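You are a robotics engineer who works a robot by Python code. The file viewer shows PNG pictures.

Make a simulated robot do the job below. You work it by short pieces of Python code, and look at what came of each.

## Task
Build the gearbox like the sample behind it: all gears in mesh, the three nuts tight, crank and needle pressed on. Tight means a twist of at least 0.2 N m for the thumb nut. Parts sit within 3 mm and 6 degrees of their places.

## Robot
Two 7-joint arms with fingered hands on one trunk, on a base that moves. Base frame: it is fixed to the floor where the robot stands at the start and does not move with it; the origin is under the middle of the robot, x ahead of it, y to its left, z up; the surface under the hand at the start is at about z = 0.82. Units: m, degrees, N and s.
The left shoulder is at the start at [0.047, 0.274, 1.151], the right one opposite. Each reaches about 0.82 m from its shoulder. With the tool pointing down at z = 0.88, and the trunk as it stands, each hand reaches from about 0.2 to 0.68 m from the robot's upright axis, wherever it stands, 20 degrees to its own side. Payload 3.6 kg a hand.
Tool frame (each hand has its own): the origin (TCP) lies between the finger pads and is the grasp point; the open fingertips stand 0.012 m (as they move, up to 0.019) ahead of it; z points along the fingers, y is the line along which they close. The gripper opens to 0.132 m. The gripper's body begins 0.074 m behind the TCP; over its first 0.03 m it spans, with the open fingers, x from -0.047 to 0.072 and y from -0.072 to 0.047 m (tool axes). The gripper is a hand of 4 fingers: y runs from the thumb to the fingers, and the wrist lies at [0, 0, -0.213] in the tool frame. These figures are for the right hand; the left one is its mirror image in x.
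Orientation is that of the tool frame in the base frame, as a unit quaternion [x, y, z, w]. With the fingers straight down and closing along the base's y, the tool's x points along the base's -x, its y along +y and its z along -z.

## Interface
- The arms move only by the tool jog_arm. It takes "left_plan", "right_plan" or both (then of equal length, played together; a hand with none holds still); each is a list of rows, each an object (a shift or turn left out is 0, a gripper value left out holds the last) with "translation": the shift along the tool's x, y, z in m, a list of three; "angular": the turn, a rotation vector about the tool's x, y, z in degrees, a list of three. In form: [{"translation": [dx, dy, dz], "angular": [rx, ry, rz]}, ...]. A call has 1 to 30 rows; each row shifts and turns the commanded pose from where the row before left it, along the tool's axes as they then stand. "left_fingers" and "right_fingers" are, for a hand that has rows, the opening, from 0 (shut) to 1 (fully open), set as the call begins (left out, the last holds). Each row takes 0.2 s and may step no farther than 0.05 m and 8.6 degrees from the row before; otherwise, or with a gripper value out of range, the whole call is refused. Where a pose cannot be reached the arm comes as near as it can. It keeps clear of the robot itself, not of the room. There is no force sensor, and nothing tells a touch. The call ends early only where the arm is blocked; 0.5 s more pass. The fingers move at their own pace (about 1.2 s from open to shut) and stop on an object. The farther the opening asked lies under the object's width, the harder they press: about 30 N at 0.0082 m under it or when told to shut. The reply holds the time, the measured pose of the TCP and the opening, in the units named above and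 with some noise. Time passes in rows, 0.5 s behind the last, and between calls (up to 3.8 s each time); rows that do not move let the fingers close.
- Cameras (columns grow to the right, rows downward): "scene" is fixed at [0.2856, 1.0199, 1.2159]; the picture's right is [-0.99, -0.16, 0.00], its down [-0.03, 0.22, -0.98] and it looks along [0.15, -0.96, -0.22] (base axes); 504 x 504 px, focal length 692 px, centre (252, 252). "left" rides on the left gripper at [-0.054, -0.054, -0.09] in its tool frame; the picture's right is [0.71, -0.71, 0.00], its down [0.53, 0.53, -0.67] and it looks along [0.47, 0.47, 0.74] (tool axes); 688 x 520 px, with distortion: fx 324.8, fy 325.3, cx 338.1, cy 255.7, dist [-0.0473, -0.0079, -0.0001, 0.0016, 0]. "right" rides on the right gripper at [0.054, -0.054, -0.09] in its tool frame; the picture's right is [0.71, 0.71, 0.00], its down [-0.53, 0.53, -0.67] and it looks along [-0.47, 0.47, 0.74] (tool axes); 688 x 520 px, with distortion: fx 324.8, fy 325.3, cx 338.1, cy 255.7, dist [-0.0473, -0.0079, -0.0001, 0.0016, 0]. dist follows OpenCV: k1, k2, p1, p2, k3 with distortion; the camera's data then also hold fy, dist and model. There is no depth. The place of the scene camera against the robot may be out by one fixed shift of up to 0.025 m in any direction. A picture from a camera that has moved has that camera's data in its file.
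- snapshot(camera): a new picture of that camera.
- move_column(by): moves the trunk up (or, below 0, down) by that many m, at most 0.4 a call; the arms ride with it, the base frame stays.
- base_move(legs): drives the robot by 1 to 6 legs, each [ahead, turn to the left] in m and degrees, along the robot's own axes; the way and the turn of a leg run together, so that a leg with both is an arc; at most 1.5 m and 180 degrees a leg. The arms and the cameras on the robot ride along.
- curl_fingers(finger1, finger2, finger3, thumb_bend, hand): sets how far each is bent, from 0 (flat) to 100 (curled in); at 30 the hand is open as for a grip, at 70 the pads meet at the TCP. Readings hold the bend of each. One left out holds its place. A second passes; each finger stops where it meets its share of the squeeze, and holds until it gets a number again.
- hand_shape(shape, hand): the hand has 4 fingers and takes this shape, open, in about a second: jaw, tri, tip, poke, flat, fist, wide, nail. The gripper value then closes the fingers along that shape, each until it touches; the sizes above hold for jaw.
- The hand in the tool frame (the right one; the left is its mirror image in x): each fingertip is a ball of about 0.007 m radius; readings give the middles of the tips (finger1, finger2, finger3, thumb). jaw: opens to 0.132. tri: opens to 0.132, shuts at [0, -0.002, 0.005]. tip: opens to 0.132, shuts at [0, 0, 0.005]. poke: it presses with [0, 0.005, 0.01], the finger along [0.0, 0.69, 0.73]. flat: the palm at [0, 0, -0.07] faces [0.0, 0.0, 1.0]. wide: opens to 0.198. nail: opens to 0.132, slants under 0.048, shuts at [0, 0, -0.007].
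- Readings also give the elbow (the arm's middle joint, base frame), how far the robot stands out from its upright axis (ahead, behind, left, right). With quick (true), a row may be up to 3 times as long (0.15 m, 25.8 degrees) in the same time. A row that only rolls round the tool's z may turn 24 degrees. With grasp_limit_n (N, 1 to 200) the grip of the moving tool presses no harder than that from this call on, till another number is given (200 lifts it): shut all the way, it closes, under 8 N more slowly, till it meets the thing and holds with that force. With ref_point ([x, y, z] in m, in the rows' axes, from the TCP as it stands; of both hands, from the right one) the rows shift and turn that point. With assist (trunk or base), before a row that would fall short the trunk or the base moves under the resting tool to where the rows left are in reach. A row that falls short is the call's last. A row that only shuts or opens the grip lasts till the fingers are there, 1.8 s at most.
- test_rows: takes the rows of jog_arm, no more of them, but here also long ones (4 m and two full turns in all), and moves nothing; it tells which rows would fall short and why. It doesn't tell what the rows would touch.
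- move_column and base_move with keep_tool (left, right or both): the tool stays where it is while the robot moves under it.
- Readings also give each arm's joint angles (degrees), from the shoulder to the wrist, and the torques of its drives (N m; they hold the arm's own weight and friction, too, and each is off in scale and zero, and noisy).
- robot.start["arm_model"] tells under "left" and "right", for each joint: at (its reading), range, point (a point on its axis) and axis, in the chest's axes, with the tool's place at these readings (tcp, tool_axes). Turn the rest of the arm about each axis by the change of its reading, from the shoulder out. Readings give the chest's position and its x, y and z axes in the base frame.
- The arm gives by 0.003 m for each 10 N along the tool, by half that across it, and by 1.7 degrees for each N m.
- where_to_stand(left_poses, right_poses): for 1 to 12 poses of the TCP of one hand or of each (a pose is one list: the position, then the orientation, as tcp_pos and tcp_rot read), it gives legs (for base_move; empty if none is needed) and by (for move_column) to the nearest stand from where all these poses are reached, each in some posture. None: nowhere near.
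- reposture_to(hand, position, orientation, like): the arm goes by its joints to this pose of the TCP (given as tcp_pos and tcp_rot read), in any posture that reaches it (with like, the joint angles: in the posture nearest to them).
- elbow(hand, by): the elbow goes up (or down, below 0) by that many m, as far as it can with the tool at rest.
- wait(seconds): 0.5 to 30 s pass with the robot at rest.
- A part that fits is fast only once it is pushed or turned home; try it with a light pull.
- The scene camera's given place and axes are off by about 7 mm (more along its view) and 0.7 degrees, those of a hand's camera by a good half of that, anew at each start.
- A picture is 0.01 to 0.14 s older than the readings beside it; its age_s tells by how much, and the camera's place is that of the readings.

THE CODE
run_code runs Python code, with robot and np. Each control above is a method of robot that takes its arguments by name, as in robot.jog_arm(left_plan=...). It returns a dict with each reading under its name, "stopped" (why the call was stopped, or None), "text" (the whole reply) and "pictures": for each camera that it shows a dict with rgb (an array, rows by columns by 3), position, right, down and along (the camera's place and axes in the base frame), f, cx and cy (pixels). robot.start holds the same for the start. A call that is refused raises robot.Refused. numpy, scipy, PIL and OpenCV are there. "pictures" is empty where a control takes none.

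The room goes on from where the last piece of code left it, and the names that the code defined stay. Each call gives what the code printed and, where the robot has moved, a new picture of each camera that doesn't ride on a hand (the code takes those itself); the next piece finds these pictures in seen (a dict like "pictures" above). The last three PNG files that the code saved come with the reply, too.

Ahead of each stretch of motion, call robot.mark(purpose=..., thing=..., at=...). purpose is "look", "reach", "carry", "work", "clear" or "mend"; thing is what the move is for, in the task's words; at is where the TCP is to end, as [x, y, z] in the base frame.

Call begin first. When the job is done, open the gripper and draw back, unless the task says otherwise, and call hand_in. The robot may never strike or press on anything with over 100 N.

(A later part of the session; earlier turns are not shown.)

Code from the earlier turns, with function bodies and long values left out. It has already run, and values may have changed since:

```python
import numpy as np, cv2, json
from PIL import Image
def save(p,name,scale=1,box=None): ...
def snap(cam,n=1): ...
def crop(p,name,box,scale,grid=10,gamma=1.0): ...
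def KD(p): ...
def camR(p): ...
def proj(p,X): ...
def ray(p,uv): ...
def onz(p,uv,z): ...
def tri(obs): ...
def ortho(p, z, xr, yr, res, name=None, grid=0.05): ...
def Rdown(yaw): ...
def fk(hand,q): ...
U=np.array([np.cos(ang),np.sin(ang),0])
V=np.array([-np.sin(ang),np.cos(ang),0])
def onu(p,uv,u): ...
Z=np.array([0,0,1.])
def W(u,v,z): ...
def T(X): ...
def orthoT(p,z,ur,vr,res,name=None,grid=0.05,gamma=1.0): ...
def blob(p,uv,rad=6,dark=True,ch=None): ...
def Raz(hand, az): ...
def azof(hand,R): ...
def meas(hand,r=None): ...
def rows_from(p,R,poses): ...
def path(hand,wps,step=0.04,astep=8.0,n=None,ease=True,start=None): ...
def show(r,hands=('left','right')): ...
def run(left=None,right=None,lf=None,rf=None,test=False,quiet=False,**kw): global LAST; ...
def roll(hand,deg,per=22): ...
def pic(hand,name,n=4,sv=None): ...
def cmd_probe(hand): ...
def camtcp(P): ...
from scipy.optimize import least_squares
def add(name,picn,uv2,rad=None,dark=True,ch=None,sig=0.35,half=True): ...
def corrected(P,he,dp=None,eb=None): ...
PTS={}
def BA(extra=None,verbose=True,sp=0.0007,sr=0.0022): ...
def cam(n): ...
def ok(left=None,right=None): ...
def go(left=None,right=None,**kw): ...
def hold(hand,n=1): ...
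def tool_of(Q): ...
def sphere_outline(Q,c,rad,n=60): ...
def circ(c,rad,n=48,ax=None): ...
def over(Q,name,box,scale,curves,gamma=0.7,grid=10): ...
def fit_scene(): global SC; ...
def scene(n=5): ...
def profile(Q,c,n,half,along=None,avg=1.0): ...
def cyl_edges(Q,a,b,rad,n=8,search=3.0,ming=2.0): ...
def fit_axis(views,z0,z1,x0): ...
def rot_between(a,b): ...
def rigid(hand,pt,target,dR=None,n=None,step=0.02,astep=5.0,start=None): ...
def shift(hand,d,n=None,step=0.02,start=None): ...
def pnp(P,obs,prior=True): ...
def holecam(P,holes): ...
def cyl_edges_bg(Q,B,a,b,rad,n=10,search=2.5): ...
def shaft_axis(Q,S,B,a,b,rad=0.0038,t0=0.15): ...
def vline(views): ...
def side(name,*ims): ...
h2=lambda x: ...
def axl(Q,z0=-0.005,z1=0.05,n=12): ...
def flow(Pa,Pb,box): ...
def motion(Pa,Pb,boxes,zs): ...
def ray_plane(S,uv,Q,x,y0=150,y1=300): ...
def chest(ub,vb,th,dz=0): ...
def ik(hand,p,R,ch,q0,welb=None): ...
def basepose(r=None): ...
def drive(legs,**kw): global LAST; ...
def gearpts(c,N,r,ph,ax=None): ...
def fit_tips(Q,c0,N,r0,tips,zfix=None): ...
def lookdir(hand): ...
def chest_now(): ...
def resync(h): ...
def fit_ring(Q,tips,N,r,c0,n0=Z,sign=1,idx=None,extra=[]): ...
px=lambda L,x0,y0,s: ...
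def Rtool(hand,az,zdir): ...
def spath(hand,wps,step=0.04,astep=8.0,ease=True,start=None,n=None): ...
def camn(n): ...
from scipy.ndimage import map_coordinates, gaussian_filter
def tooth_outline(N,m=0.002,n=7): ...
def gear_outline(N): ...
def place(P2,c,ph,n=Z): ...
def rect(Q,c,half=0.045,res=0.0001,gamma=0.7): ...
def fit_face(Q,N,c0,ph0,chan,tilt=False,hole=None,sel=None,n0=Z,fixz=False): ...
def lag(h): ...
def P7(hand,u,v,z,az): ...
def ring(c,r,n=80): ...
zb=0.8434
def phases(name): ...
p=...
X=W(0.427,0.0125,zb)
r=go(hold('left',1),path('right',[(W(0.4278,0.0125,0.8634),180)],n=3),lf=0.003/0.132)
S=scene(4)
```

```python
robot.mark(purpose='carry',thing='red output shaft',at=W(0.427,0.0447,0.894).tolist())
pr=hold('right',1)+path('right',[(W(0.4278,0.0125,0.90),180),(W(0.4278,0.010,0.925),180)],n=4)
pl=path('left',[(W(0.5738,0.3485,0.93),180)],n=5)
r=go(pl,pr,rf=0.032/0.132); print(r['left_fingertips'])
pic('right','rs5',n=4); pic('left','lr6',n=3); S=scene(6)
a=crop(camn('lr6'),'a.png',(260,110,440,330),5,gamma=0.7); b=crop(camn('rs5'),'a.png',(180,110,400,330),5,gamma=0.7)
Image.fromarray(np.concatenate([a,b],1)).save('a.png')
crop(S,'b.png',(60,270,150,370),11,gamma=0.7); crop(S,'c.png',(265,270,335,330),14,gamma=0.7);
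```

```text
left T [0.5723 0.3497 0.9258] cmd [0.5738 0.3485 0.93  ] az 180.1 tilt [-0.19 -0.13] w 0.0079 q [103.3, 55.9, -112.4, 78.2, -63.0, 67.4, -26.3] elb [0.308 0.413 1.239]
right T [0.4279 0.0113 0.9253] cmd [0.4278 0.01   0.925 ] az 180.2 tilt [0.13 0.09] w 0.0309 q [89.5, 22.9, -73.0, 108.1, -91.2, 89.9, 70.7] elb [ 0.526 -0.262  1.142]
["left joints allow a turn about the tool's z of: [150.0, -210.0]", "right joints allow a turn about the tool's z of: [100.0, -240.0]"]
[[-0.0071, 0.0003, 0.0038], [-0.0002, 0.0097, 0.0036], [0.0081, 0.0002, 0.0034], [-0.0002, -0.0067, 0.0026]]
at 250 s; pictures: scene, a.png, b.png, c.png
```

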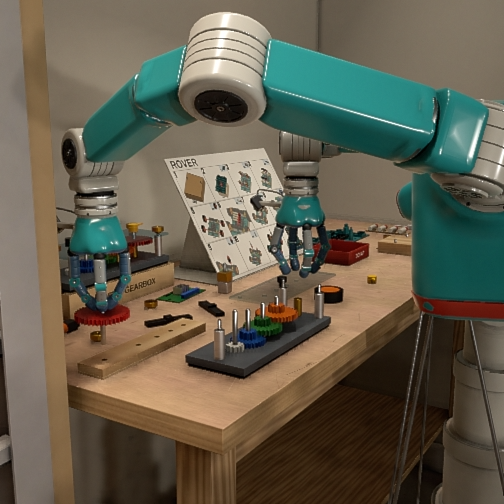

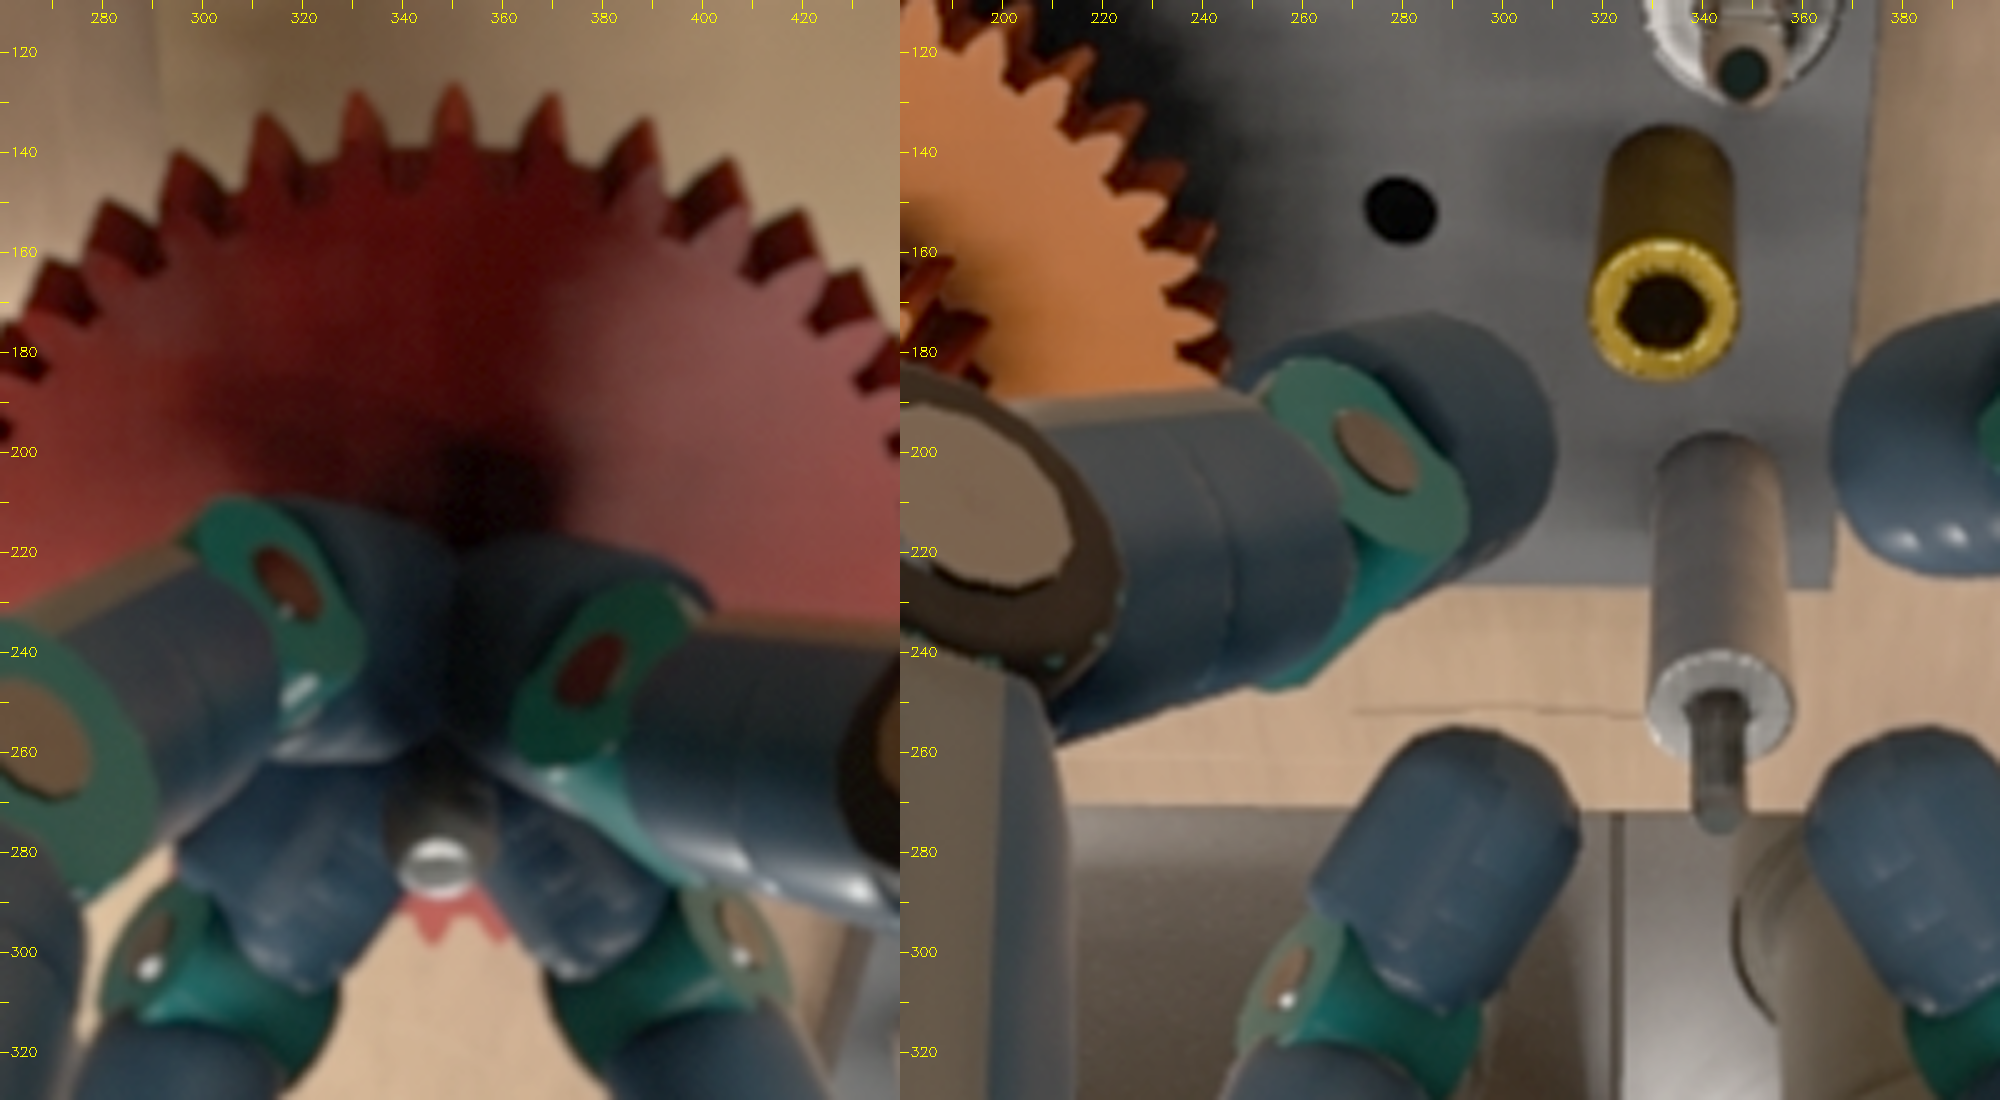

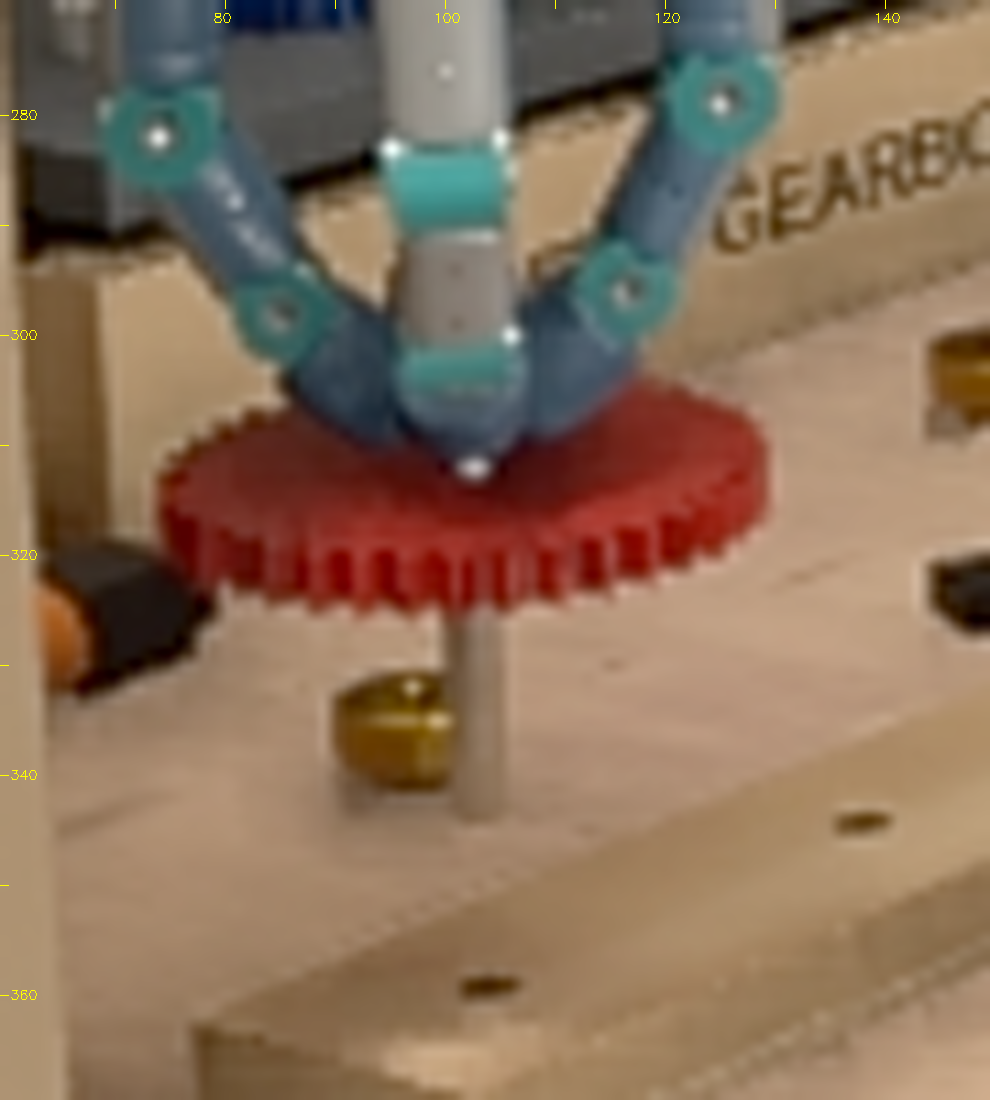

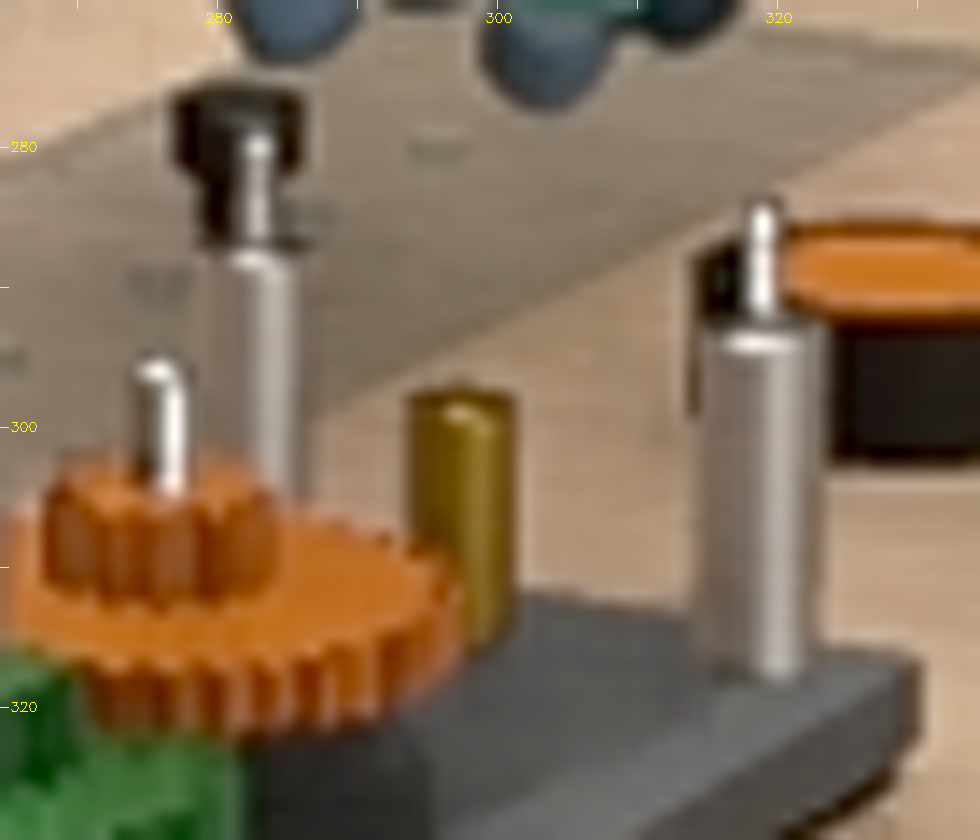

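```python
Qr=camn('rs5'); h5r=onz(Qr,(279.8,151.8),0.8405); spr=onz(Qr,(332.3,171.8),0.8705); print('h5',T(h5r),'spacer',T(spr),'d',T(spr-h5r))
print('stN top',T(onz(Qr,(343.2,271.5),0.8995)),'stF top',T(onz(Qr,(348,124.3),0.8995)))
Q=camn('lr6'); pm,Rm=meas('left')
cR,phR,n,sc=fit_face(Q,38,pm-0.0105*Z+0.001*U,9.1,[0.2,1,1],sel=lambda a: (np.cos(np.radians(a))>0.55)&(np.cos(np.radians(a))<0.93),fixz=True); print('wheel',T(cR-pm),phR,sc)
top=onz(Q,(347,283.3),pm[2]+0.0145); print('top',T(top-pm))
over(Q,'a.png',(220,110,480,330),5,[place(gear_outline(38)[0],cR,phR),(place(gear_outline(38)[0],cR-0.008*Z,phR),1)]);
X4=PTS['h4'].copy(); X4[2]=0.869
co,pho,n,sc=fit_face(Qr,34,X4,5,[0.5,0.5,-0.5],sel=lambda a: (np.cos(np.radians(a+0))>0.1),fixz=True); print('orange wheel',T(co),pho,sc)
Q4=camn('rs4'); co,pho,n,sc=fit_face(Q4,34,X4,5,[0.5,0.5,-0.5],sel=lambda a: (np.cos(np.radians(a-30))>0.0),fixz=True); print('orange wheel',T(co),pho,sc)
print(proj(S,[W(0.4274,0.0447,zb),W(0.4274,0.0447,zb+0.03),PTS['h5']+(spr-h5r)]))
```

```text
h5 [0.4263 0.0434 0.8405] spacer [0.4291 0.0131 0.8705] d [ 0.0028 -0.0303  0.03  ]
stN top [0.3896 0.0075 0.8995] stF top [0.4621 0.0068 0.8995]
wheel [ 0.003   0.001  -0.0105] 7.398725646338317 -0.5325692312600402
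top [0.0029 0.0003 0.0145]
orange wheel [0.4274 0.0943 0.869 ] 4.860376594072378 -0.9307379709121776
orange wheel [0.4258 0.0955 0.869 ] 4.9313888097313 -0.9148035114081348
[[290.5961 319.2231]
 [290.8505 302.5325]
 [297.7006 298.0109]]
at 250 s; pictures: a.png
```

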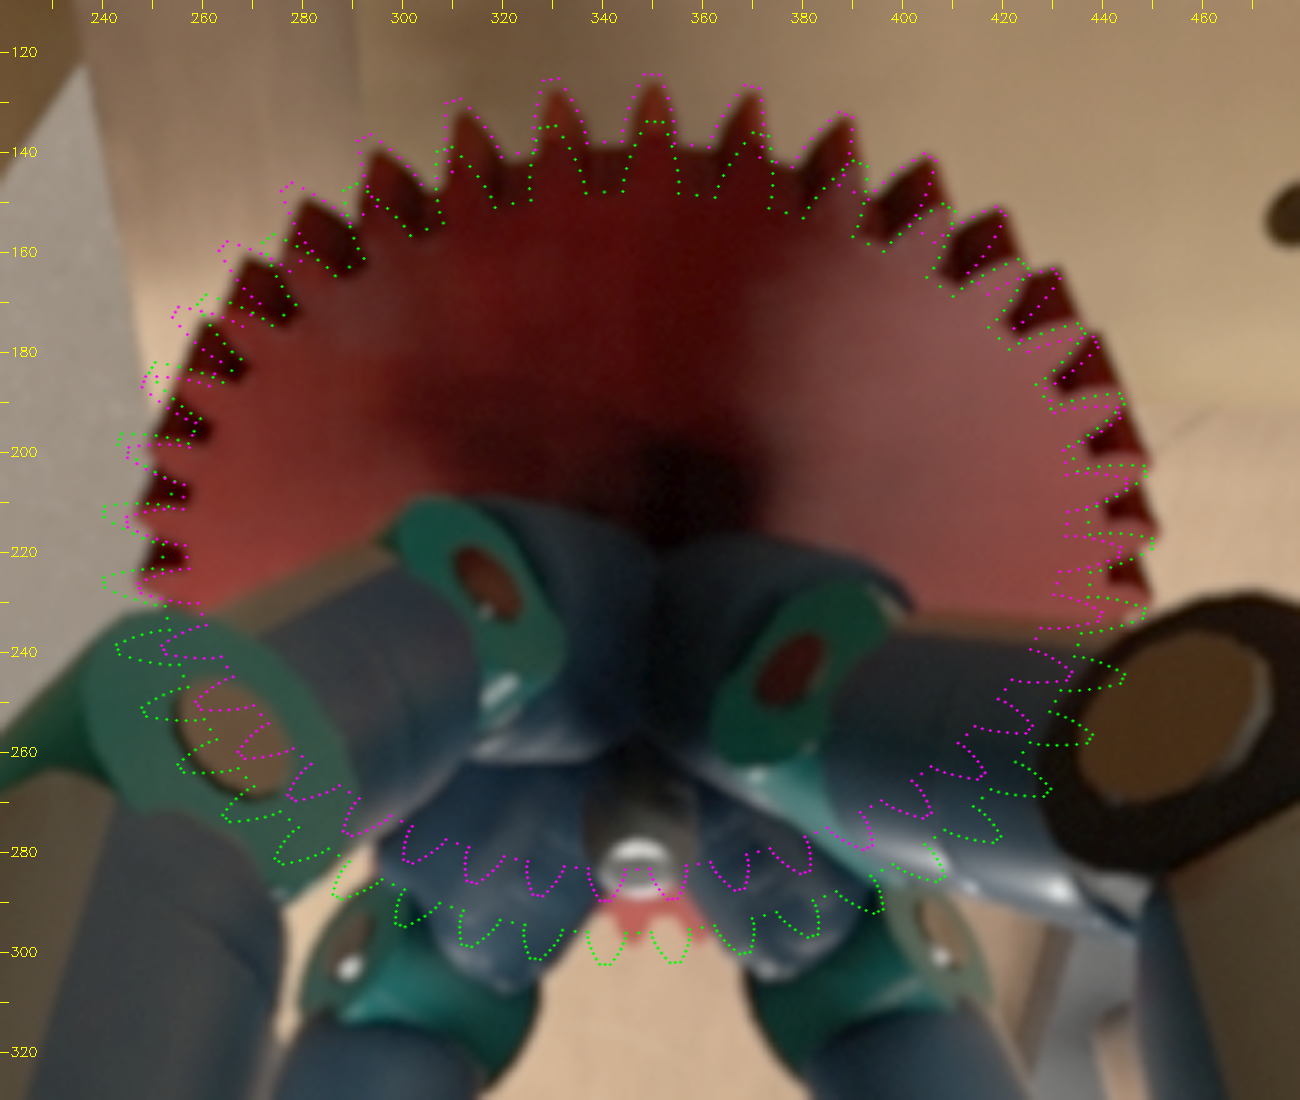

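```python
def shrunk(N,d=0.00035):
    P,nr=gear_outline(N); r=np.linalg.norm(P,axis=1); ra=N*0.001+0.002; rf=N*0.001-0.0025
    return P*((rf+(r-rf)*(ra-d-rf)/(ra-rf))/r)[:,None]
def sil_mask(Q,c,ph,n,N,box,ss=4,th=0.008):
    P=shrunk(N); m=np.zeros(((box[3]-box[1])*ss,(box[2]-box[0])*ss),np.uint8)
    for t in np.linspace(0,th,7):
        uv=(proj(Q,place(P,c-t*n,ph,n))-box[:2]+0.5)*ss-0.5
        cv2.fillPoly(m,[np.round(uv*16).astype(np.int32)],255,cv2.LINE_AA,4)
    return gaussian_filter(cv2.resize(m,None,fx=1/ss,fy=1/ss,interpolation=cv2.INTER_AREA)/255.,0.7)
def redness(Q,box):
    a=Q['rgb'][box[1]:box[3],box[0]:box[2]].astype(float); return (a[...,0]-a[...,1])/(a[...,0]+a[...,1]+8)
Q=camn('lr6'); box=np.array([230,110,470,305]); rr=redness(Q,box)
Image.fromarray(np.clip(rr*400,0,255).astype(np.uint8)).resize((1200,975),Image.BICUBIC).save('a.png')
Q0=camn('lr4'); rr0=redness(Q0,box)
Image.fromarray(np.clip(rr0*400,0,255).astype(np.uint8)).resize((1200,975),Image.BICUBIC).save('b.png')
```

```text
at 250 s; pictures: a.png, b.png
```

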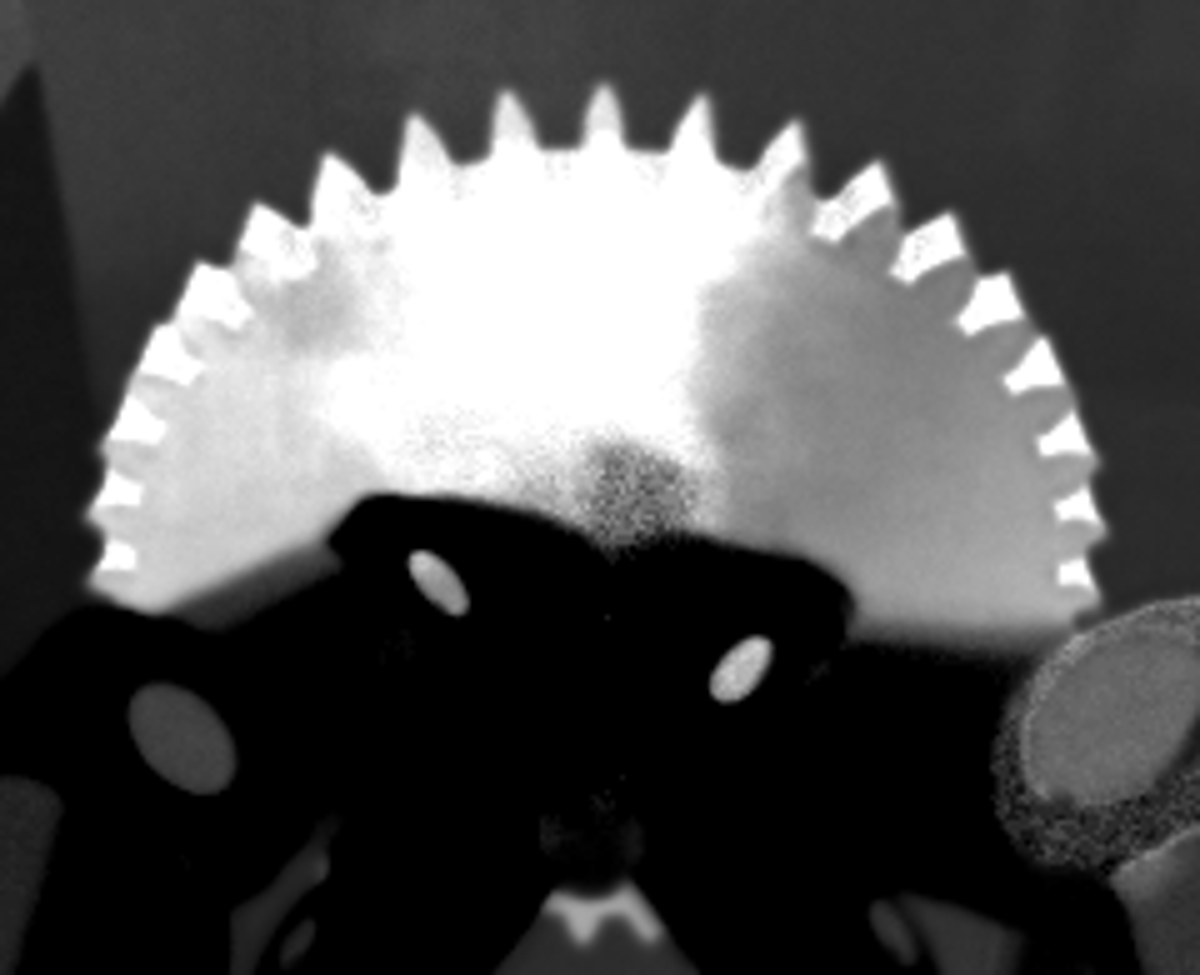

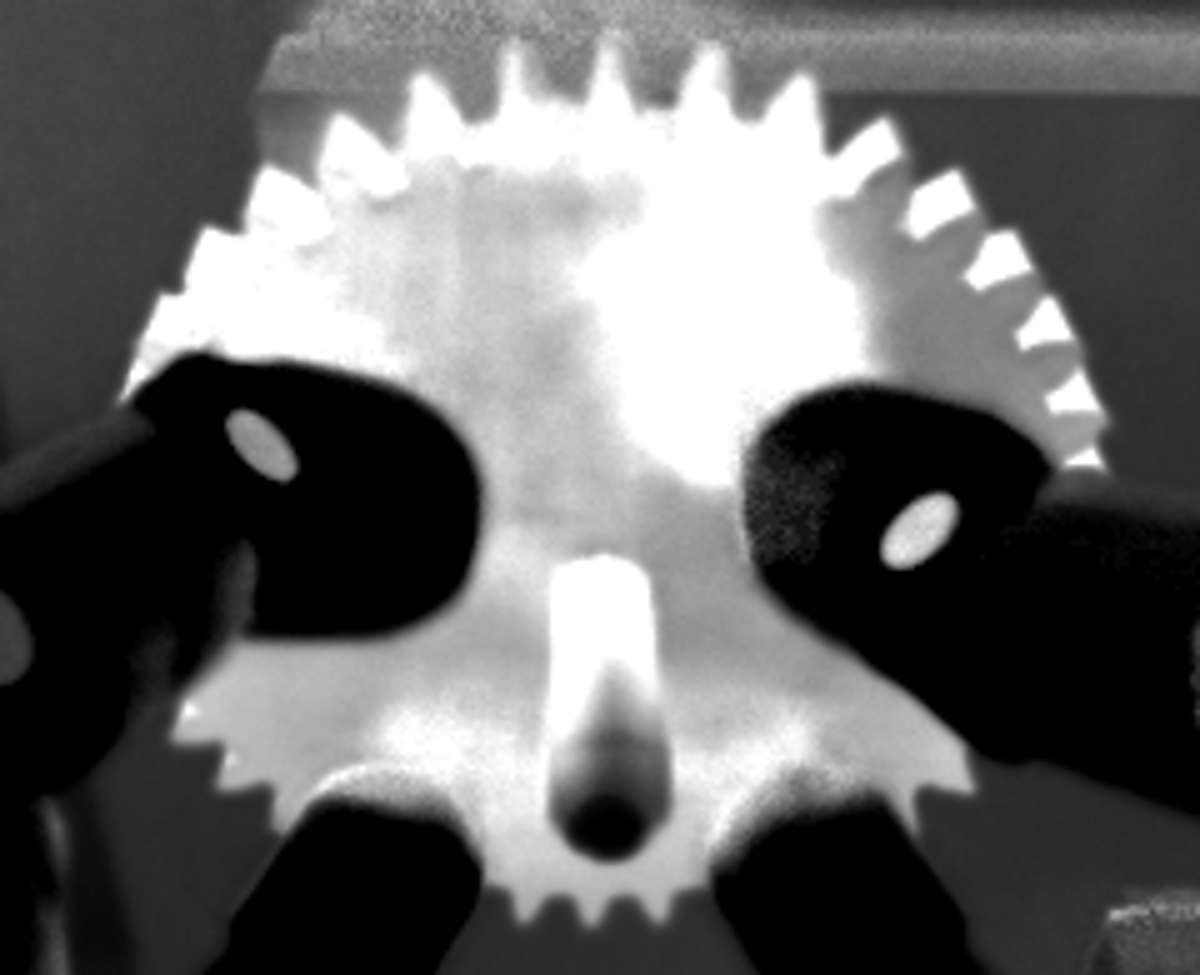

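```python
def fit_red(Q,c0,ph0,toppx,valid,box,thr=(0.2,0.36),n0=Z):
    rr=redness(Q,box); obs=np.clip((rr-thr[0])/(thr[1]-thr[0]),0,1)
    def un(x):
        n=n0+np.radians(x[4])*U+np.radians(x[5])*V; n/=np.linalg.norm(n); return c0+1e-3*(x[0]*U+x[1]*V+x[2]*Z),ph0+x[3],n
    def f(x):
        c,ph,n=un(x); m=sil_mask(Q,c,ph,n,38,box); e=(m-obs)[valid]
        return np.r_[e,1.5*(proj(Q,c+0.027*n)[0]-toppx)]
    s=least_squares(f,np.zeros(6),diff_step=None,x_scale=1,jac=lambda x: np.stack([(f(x+0.15*e)-f(x-0.15*e))/0.3 for e in np.eye(6)],1),max_nfev=25)
    return un(s.x)+(s.cost,s.fun[-2:]/1.5)
Q=camn('lr6'); pm,Rm=meas('left'); yy,xx=np.mgrid[box[1]:box[3],box[0]:box[2]]
valid=((yy<206)|((yy<226)&((xx<268)|(xx>425))))|((yy>290)&(xx>341)&(xx<360))
cR,phR,nR,cost,res=fit_red(Q,pm-0.0115*Z+0.001*U,9.1,np.array([347,283.3]),valid,box)
pt=Q['position']
print('wheel',T(cR-pm),phR,'tilt',np.degrees(T(nR)[:2]),cost,res,'tip',T(cR-0.053*nR-pm))
over(Q,'a.png',(220,110,480,330),5,[place(shrunk(38),cR,phR,nR),(place(shrunk(38),cR-0.008*nR,phR,nR),1)]);
```

```text
wheel [ 0.0016 -0.0004 -0.0131] 9.327973461965335 tilt [-1.8192  1.5067] 71.1053063667569 [-0.019  2.842] tip [ 0.0033 -0.0018 -0.0661]
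at 250 s; pictures: a.png
```

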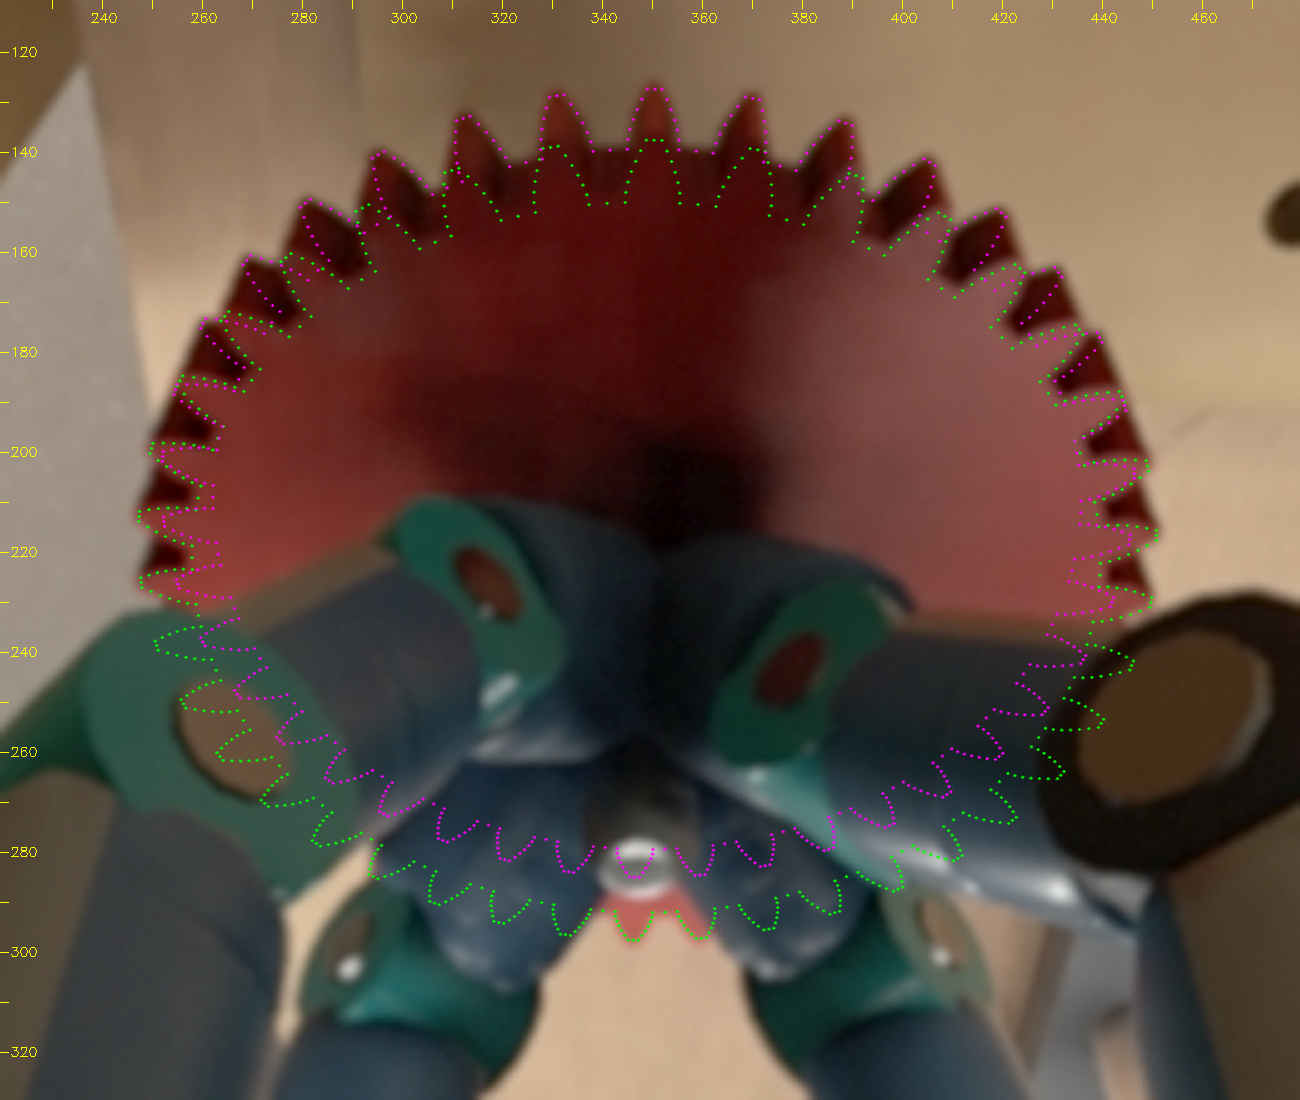

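```python
nR_=Z+np.radians(-1.3)*U+np.radians(1.5)*V; nR_/=np.linalg.norm(nR_); TL=rot_between(nR_,Z).as_rotvec()
pl=path('left',[(W(0.54,0.24,0.957),180,TL*0.5),(W(0.49,0.07,0.958),179.8,TL),(W(0.445,0.027,0.953),179.8,TL),(W(0.4305,0.015,0.9455),179.8,TL)],step=0.034)
pr=path('right',[(W(0.47,-0.05,0.935),180),(W(0.578,-0.185,0.895),180)],step=0.036)
print(len(pl),len(pr))
r=go(pl,pr); print(r['left_fingertips'])
pic('left','lr7',n=4,sv='l.png'); pic('right','rk1',n=4,sv='r.png'); S=scene(6); crop(S,'c.png',(255,245,340,330),13,gamma=0.7);
```

```text
13 9
left T [0.4277 0.0161 0.94  ] cmd [0.4305 0.015  0.9455] az 178.1 tilt [-1.4   1.27] w 0.0074 q [123.7, 27.3, -106.2, 110.2, -62.0, 55.9, 32.0] elb [0.359 0.241 1.314]
right T [ 0.5785 -0.1863  0.8921] cmd [ 0.578 -0.185  0.895] az 180.2 tilt [0.13 0.09] w 0.0309 q [75.8, 58.9, -72.4, 111.5, -92.7, 84.4, 36.3] elb [ 0.507 -0.464  1.135]
["left joints allow a turn about the tool's z of: [210.0, -180.0]", "right joints allow a turn about the tool's z of: [130.0, -200.0]"]
[[-0.0071, 0.0003, 0.0038], [0.0008, 0.0091, 0.0031], [0.0081, 0.0002, 0.0034], [-0.0002, -0.0067, 0.0026]]
at 253 s; pictures: scene, l.png, r.png, c.png
```

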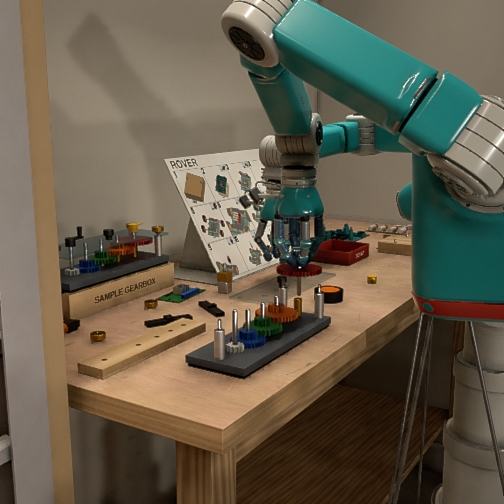

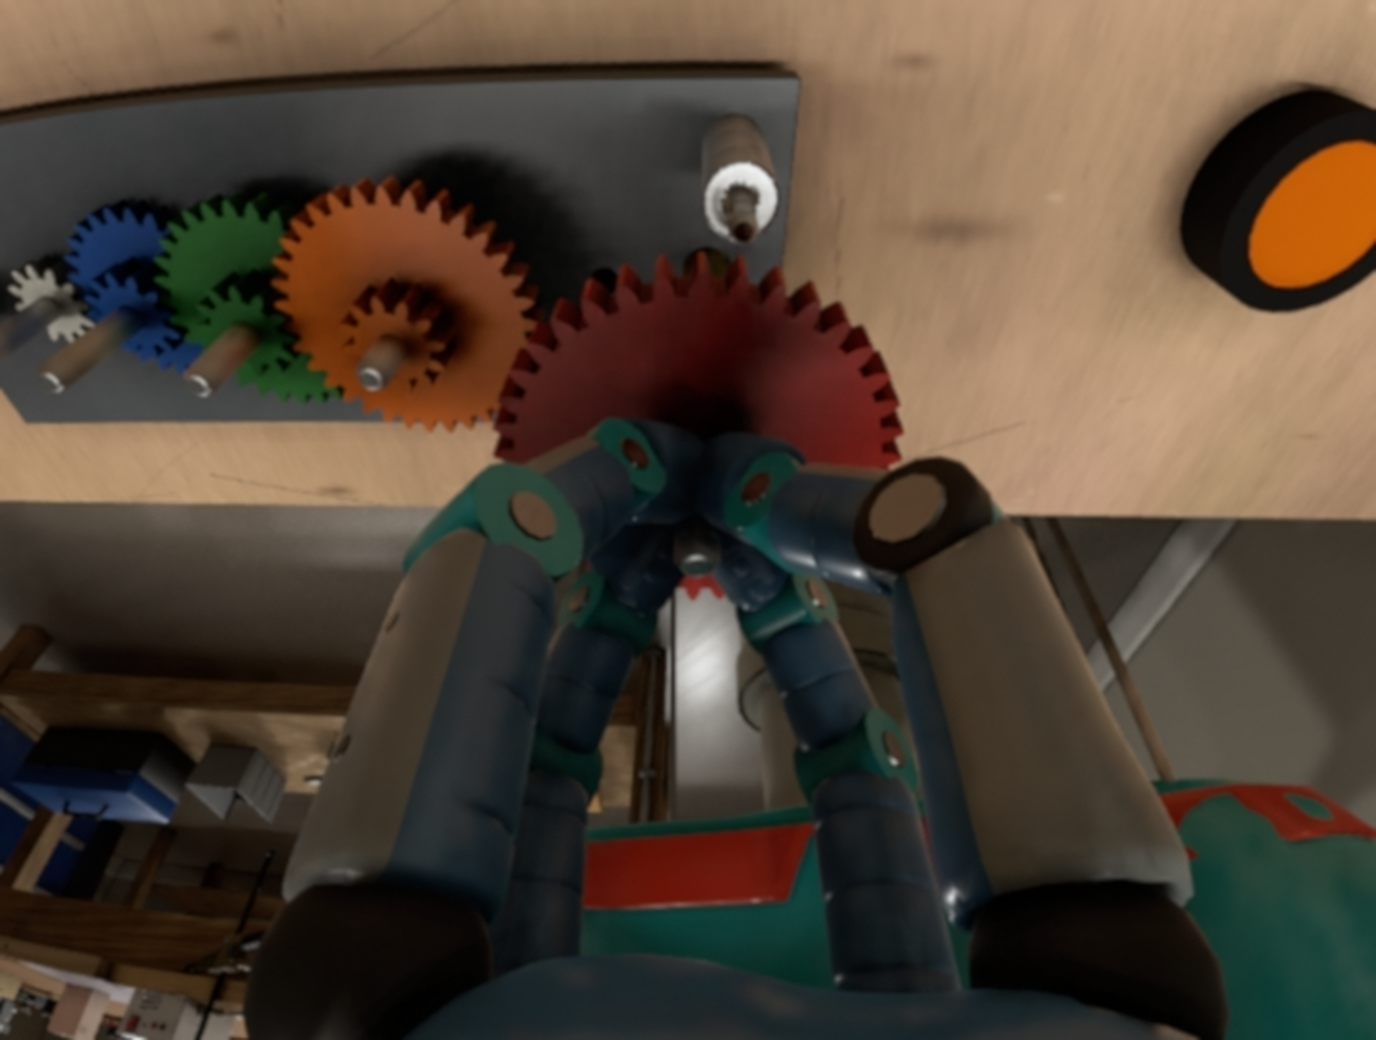

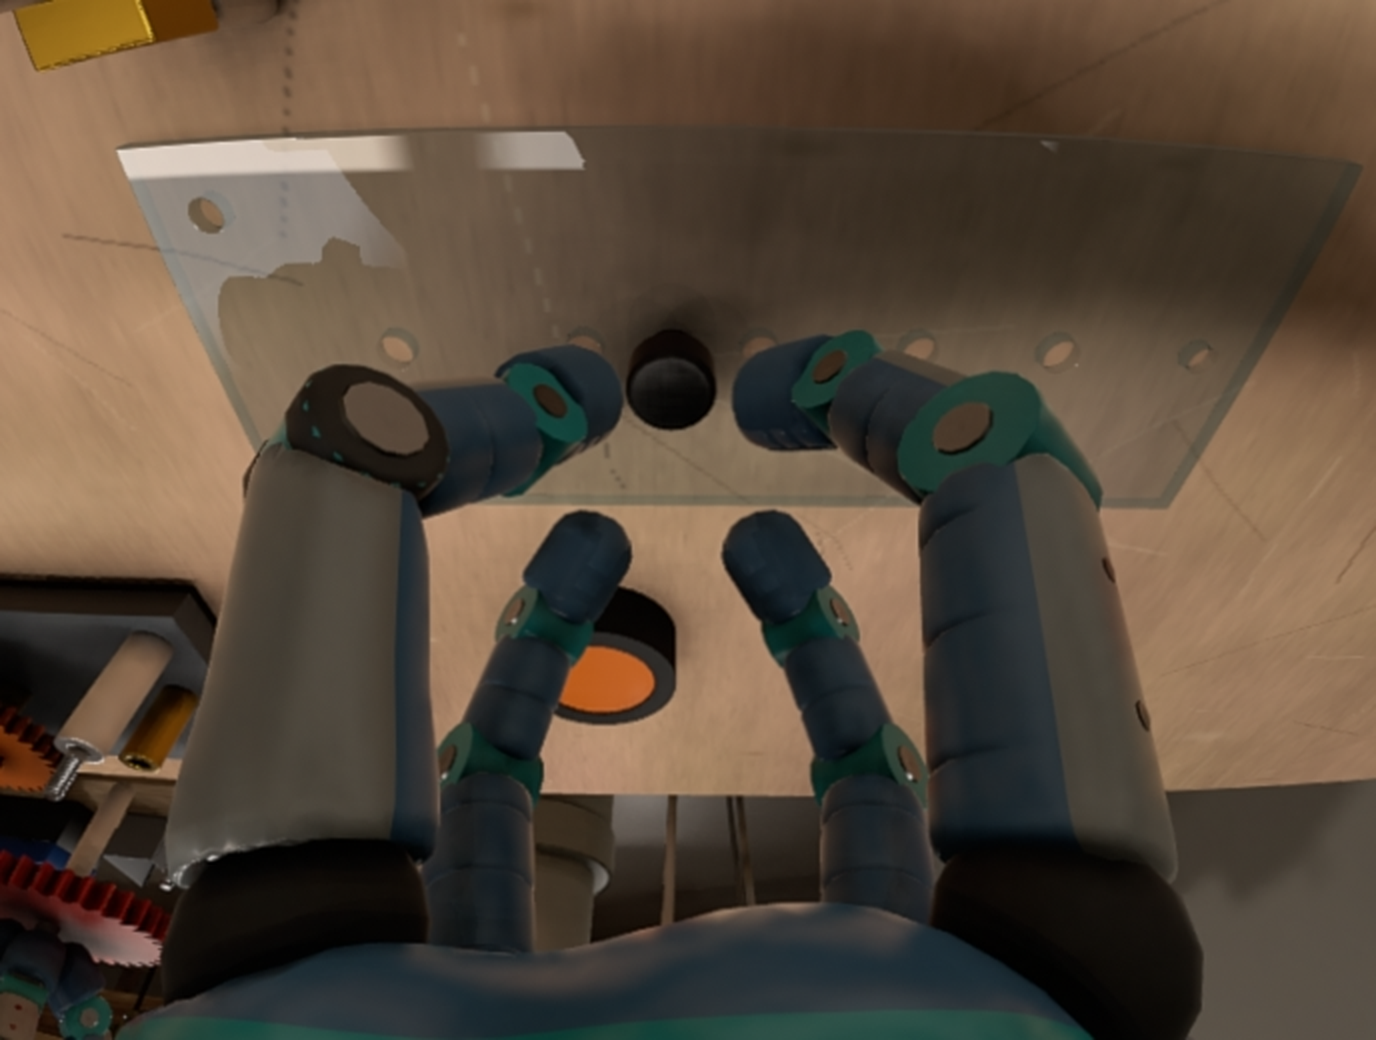

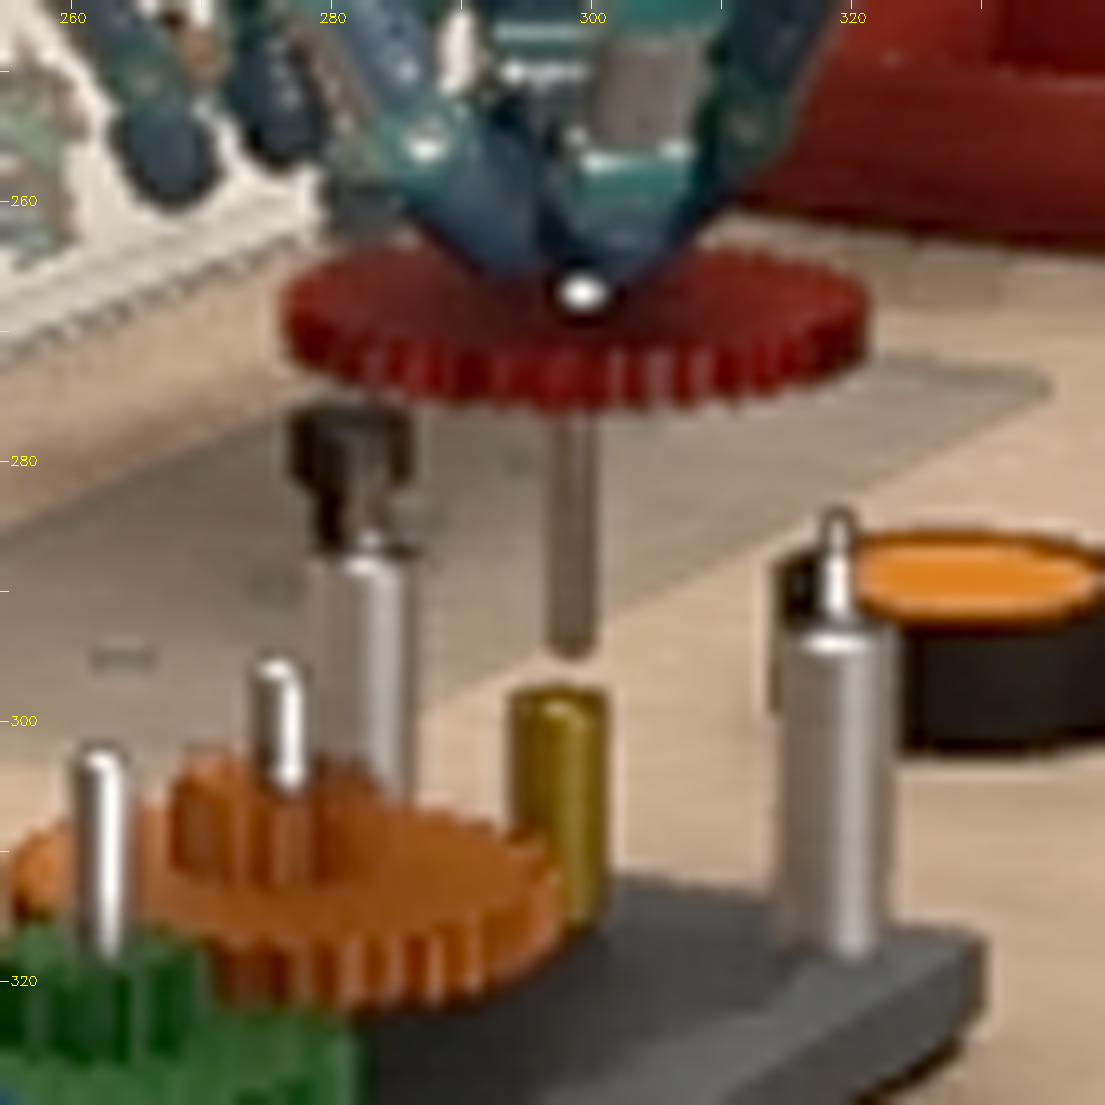

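```python
Q=camn('lr7'); pm,Rm=meas('left')
a=crop(Q,'a.png',(280,85,400,160),10,gamma=0.55); b=crop(Q,'a.png',(325,255,375,305),15,gamma=0.6)
Image.fromarray(np.concatenate([a,b],1)).save('a.png')
Qr=camn('rk1'); crop(Qr,'b.png',(20,330,110,440),11,gamma=0.6)
X4=PTS['h4'].copy(); X4[2]=0.869
co,pho,n,sc=fit_face(Q,34,X4,5,[0.5,0.5,-0.5],sel=lambda a: (np.cos(np.radians(a-10))>0.0),fixz=True); print('orange wheel',T(co),pho,sc)
cR,phR,nR,cost,res=fit_red(Q,pm-0.0131*Z+0.0013*U,9.0,np.array([347.5,283.5]),valid&~((yy<150)&(xx>285)&(xx<370))&~((xx<272)&(yy>140)),box)
print('wheel',T(cR),phR,'tilt',np.degrees(T(nR)[:2]),cost,res,'tip',T(cR-0.053*nR))
over(Q,'c.png',(220,110,480,330),5,[place(shrunk(38),cR,phR,nR),(place(shrunk(38),cR-0.008*nR,phR,nR),1)]);
```

```text
orange wheel [0.4296 0.0965 0.869 ] 5.236204331102305 -0.7586527745814173
wheel [0.4288 0.018  0.928 ] 8.550009748280106 tilt [0.1946 0.261 ] 281.6201049404699 [-1.1967  1.1362] tip [0.4286 0.0178 0.875 ]
at 253 s; pictures: a.png, b.png, c.png
```

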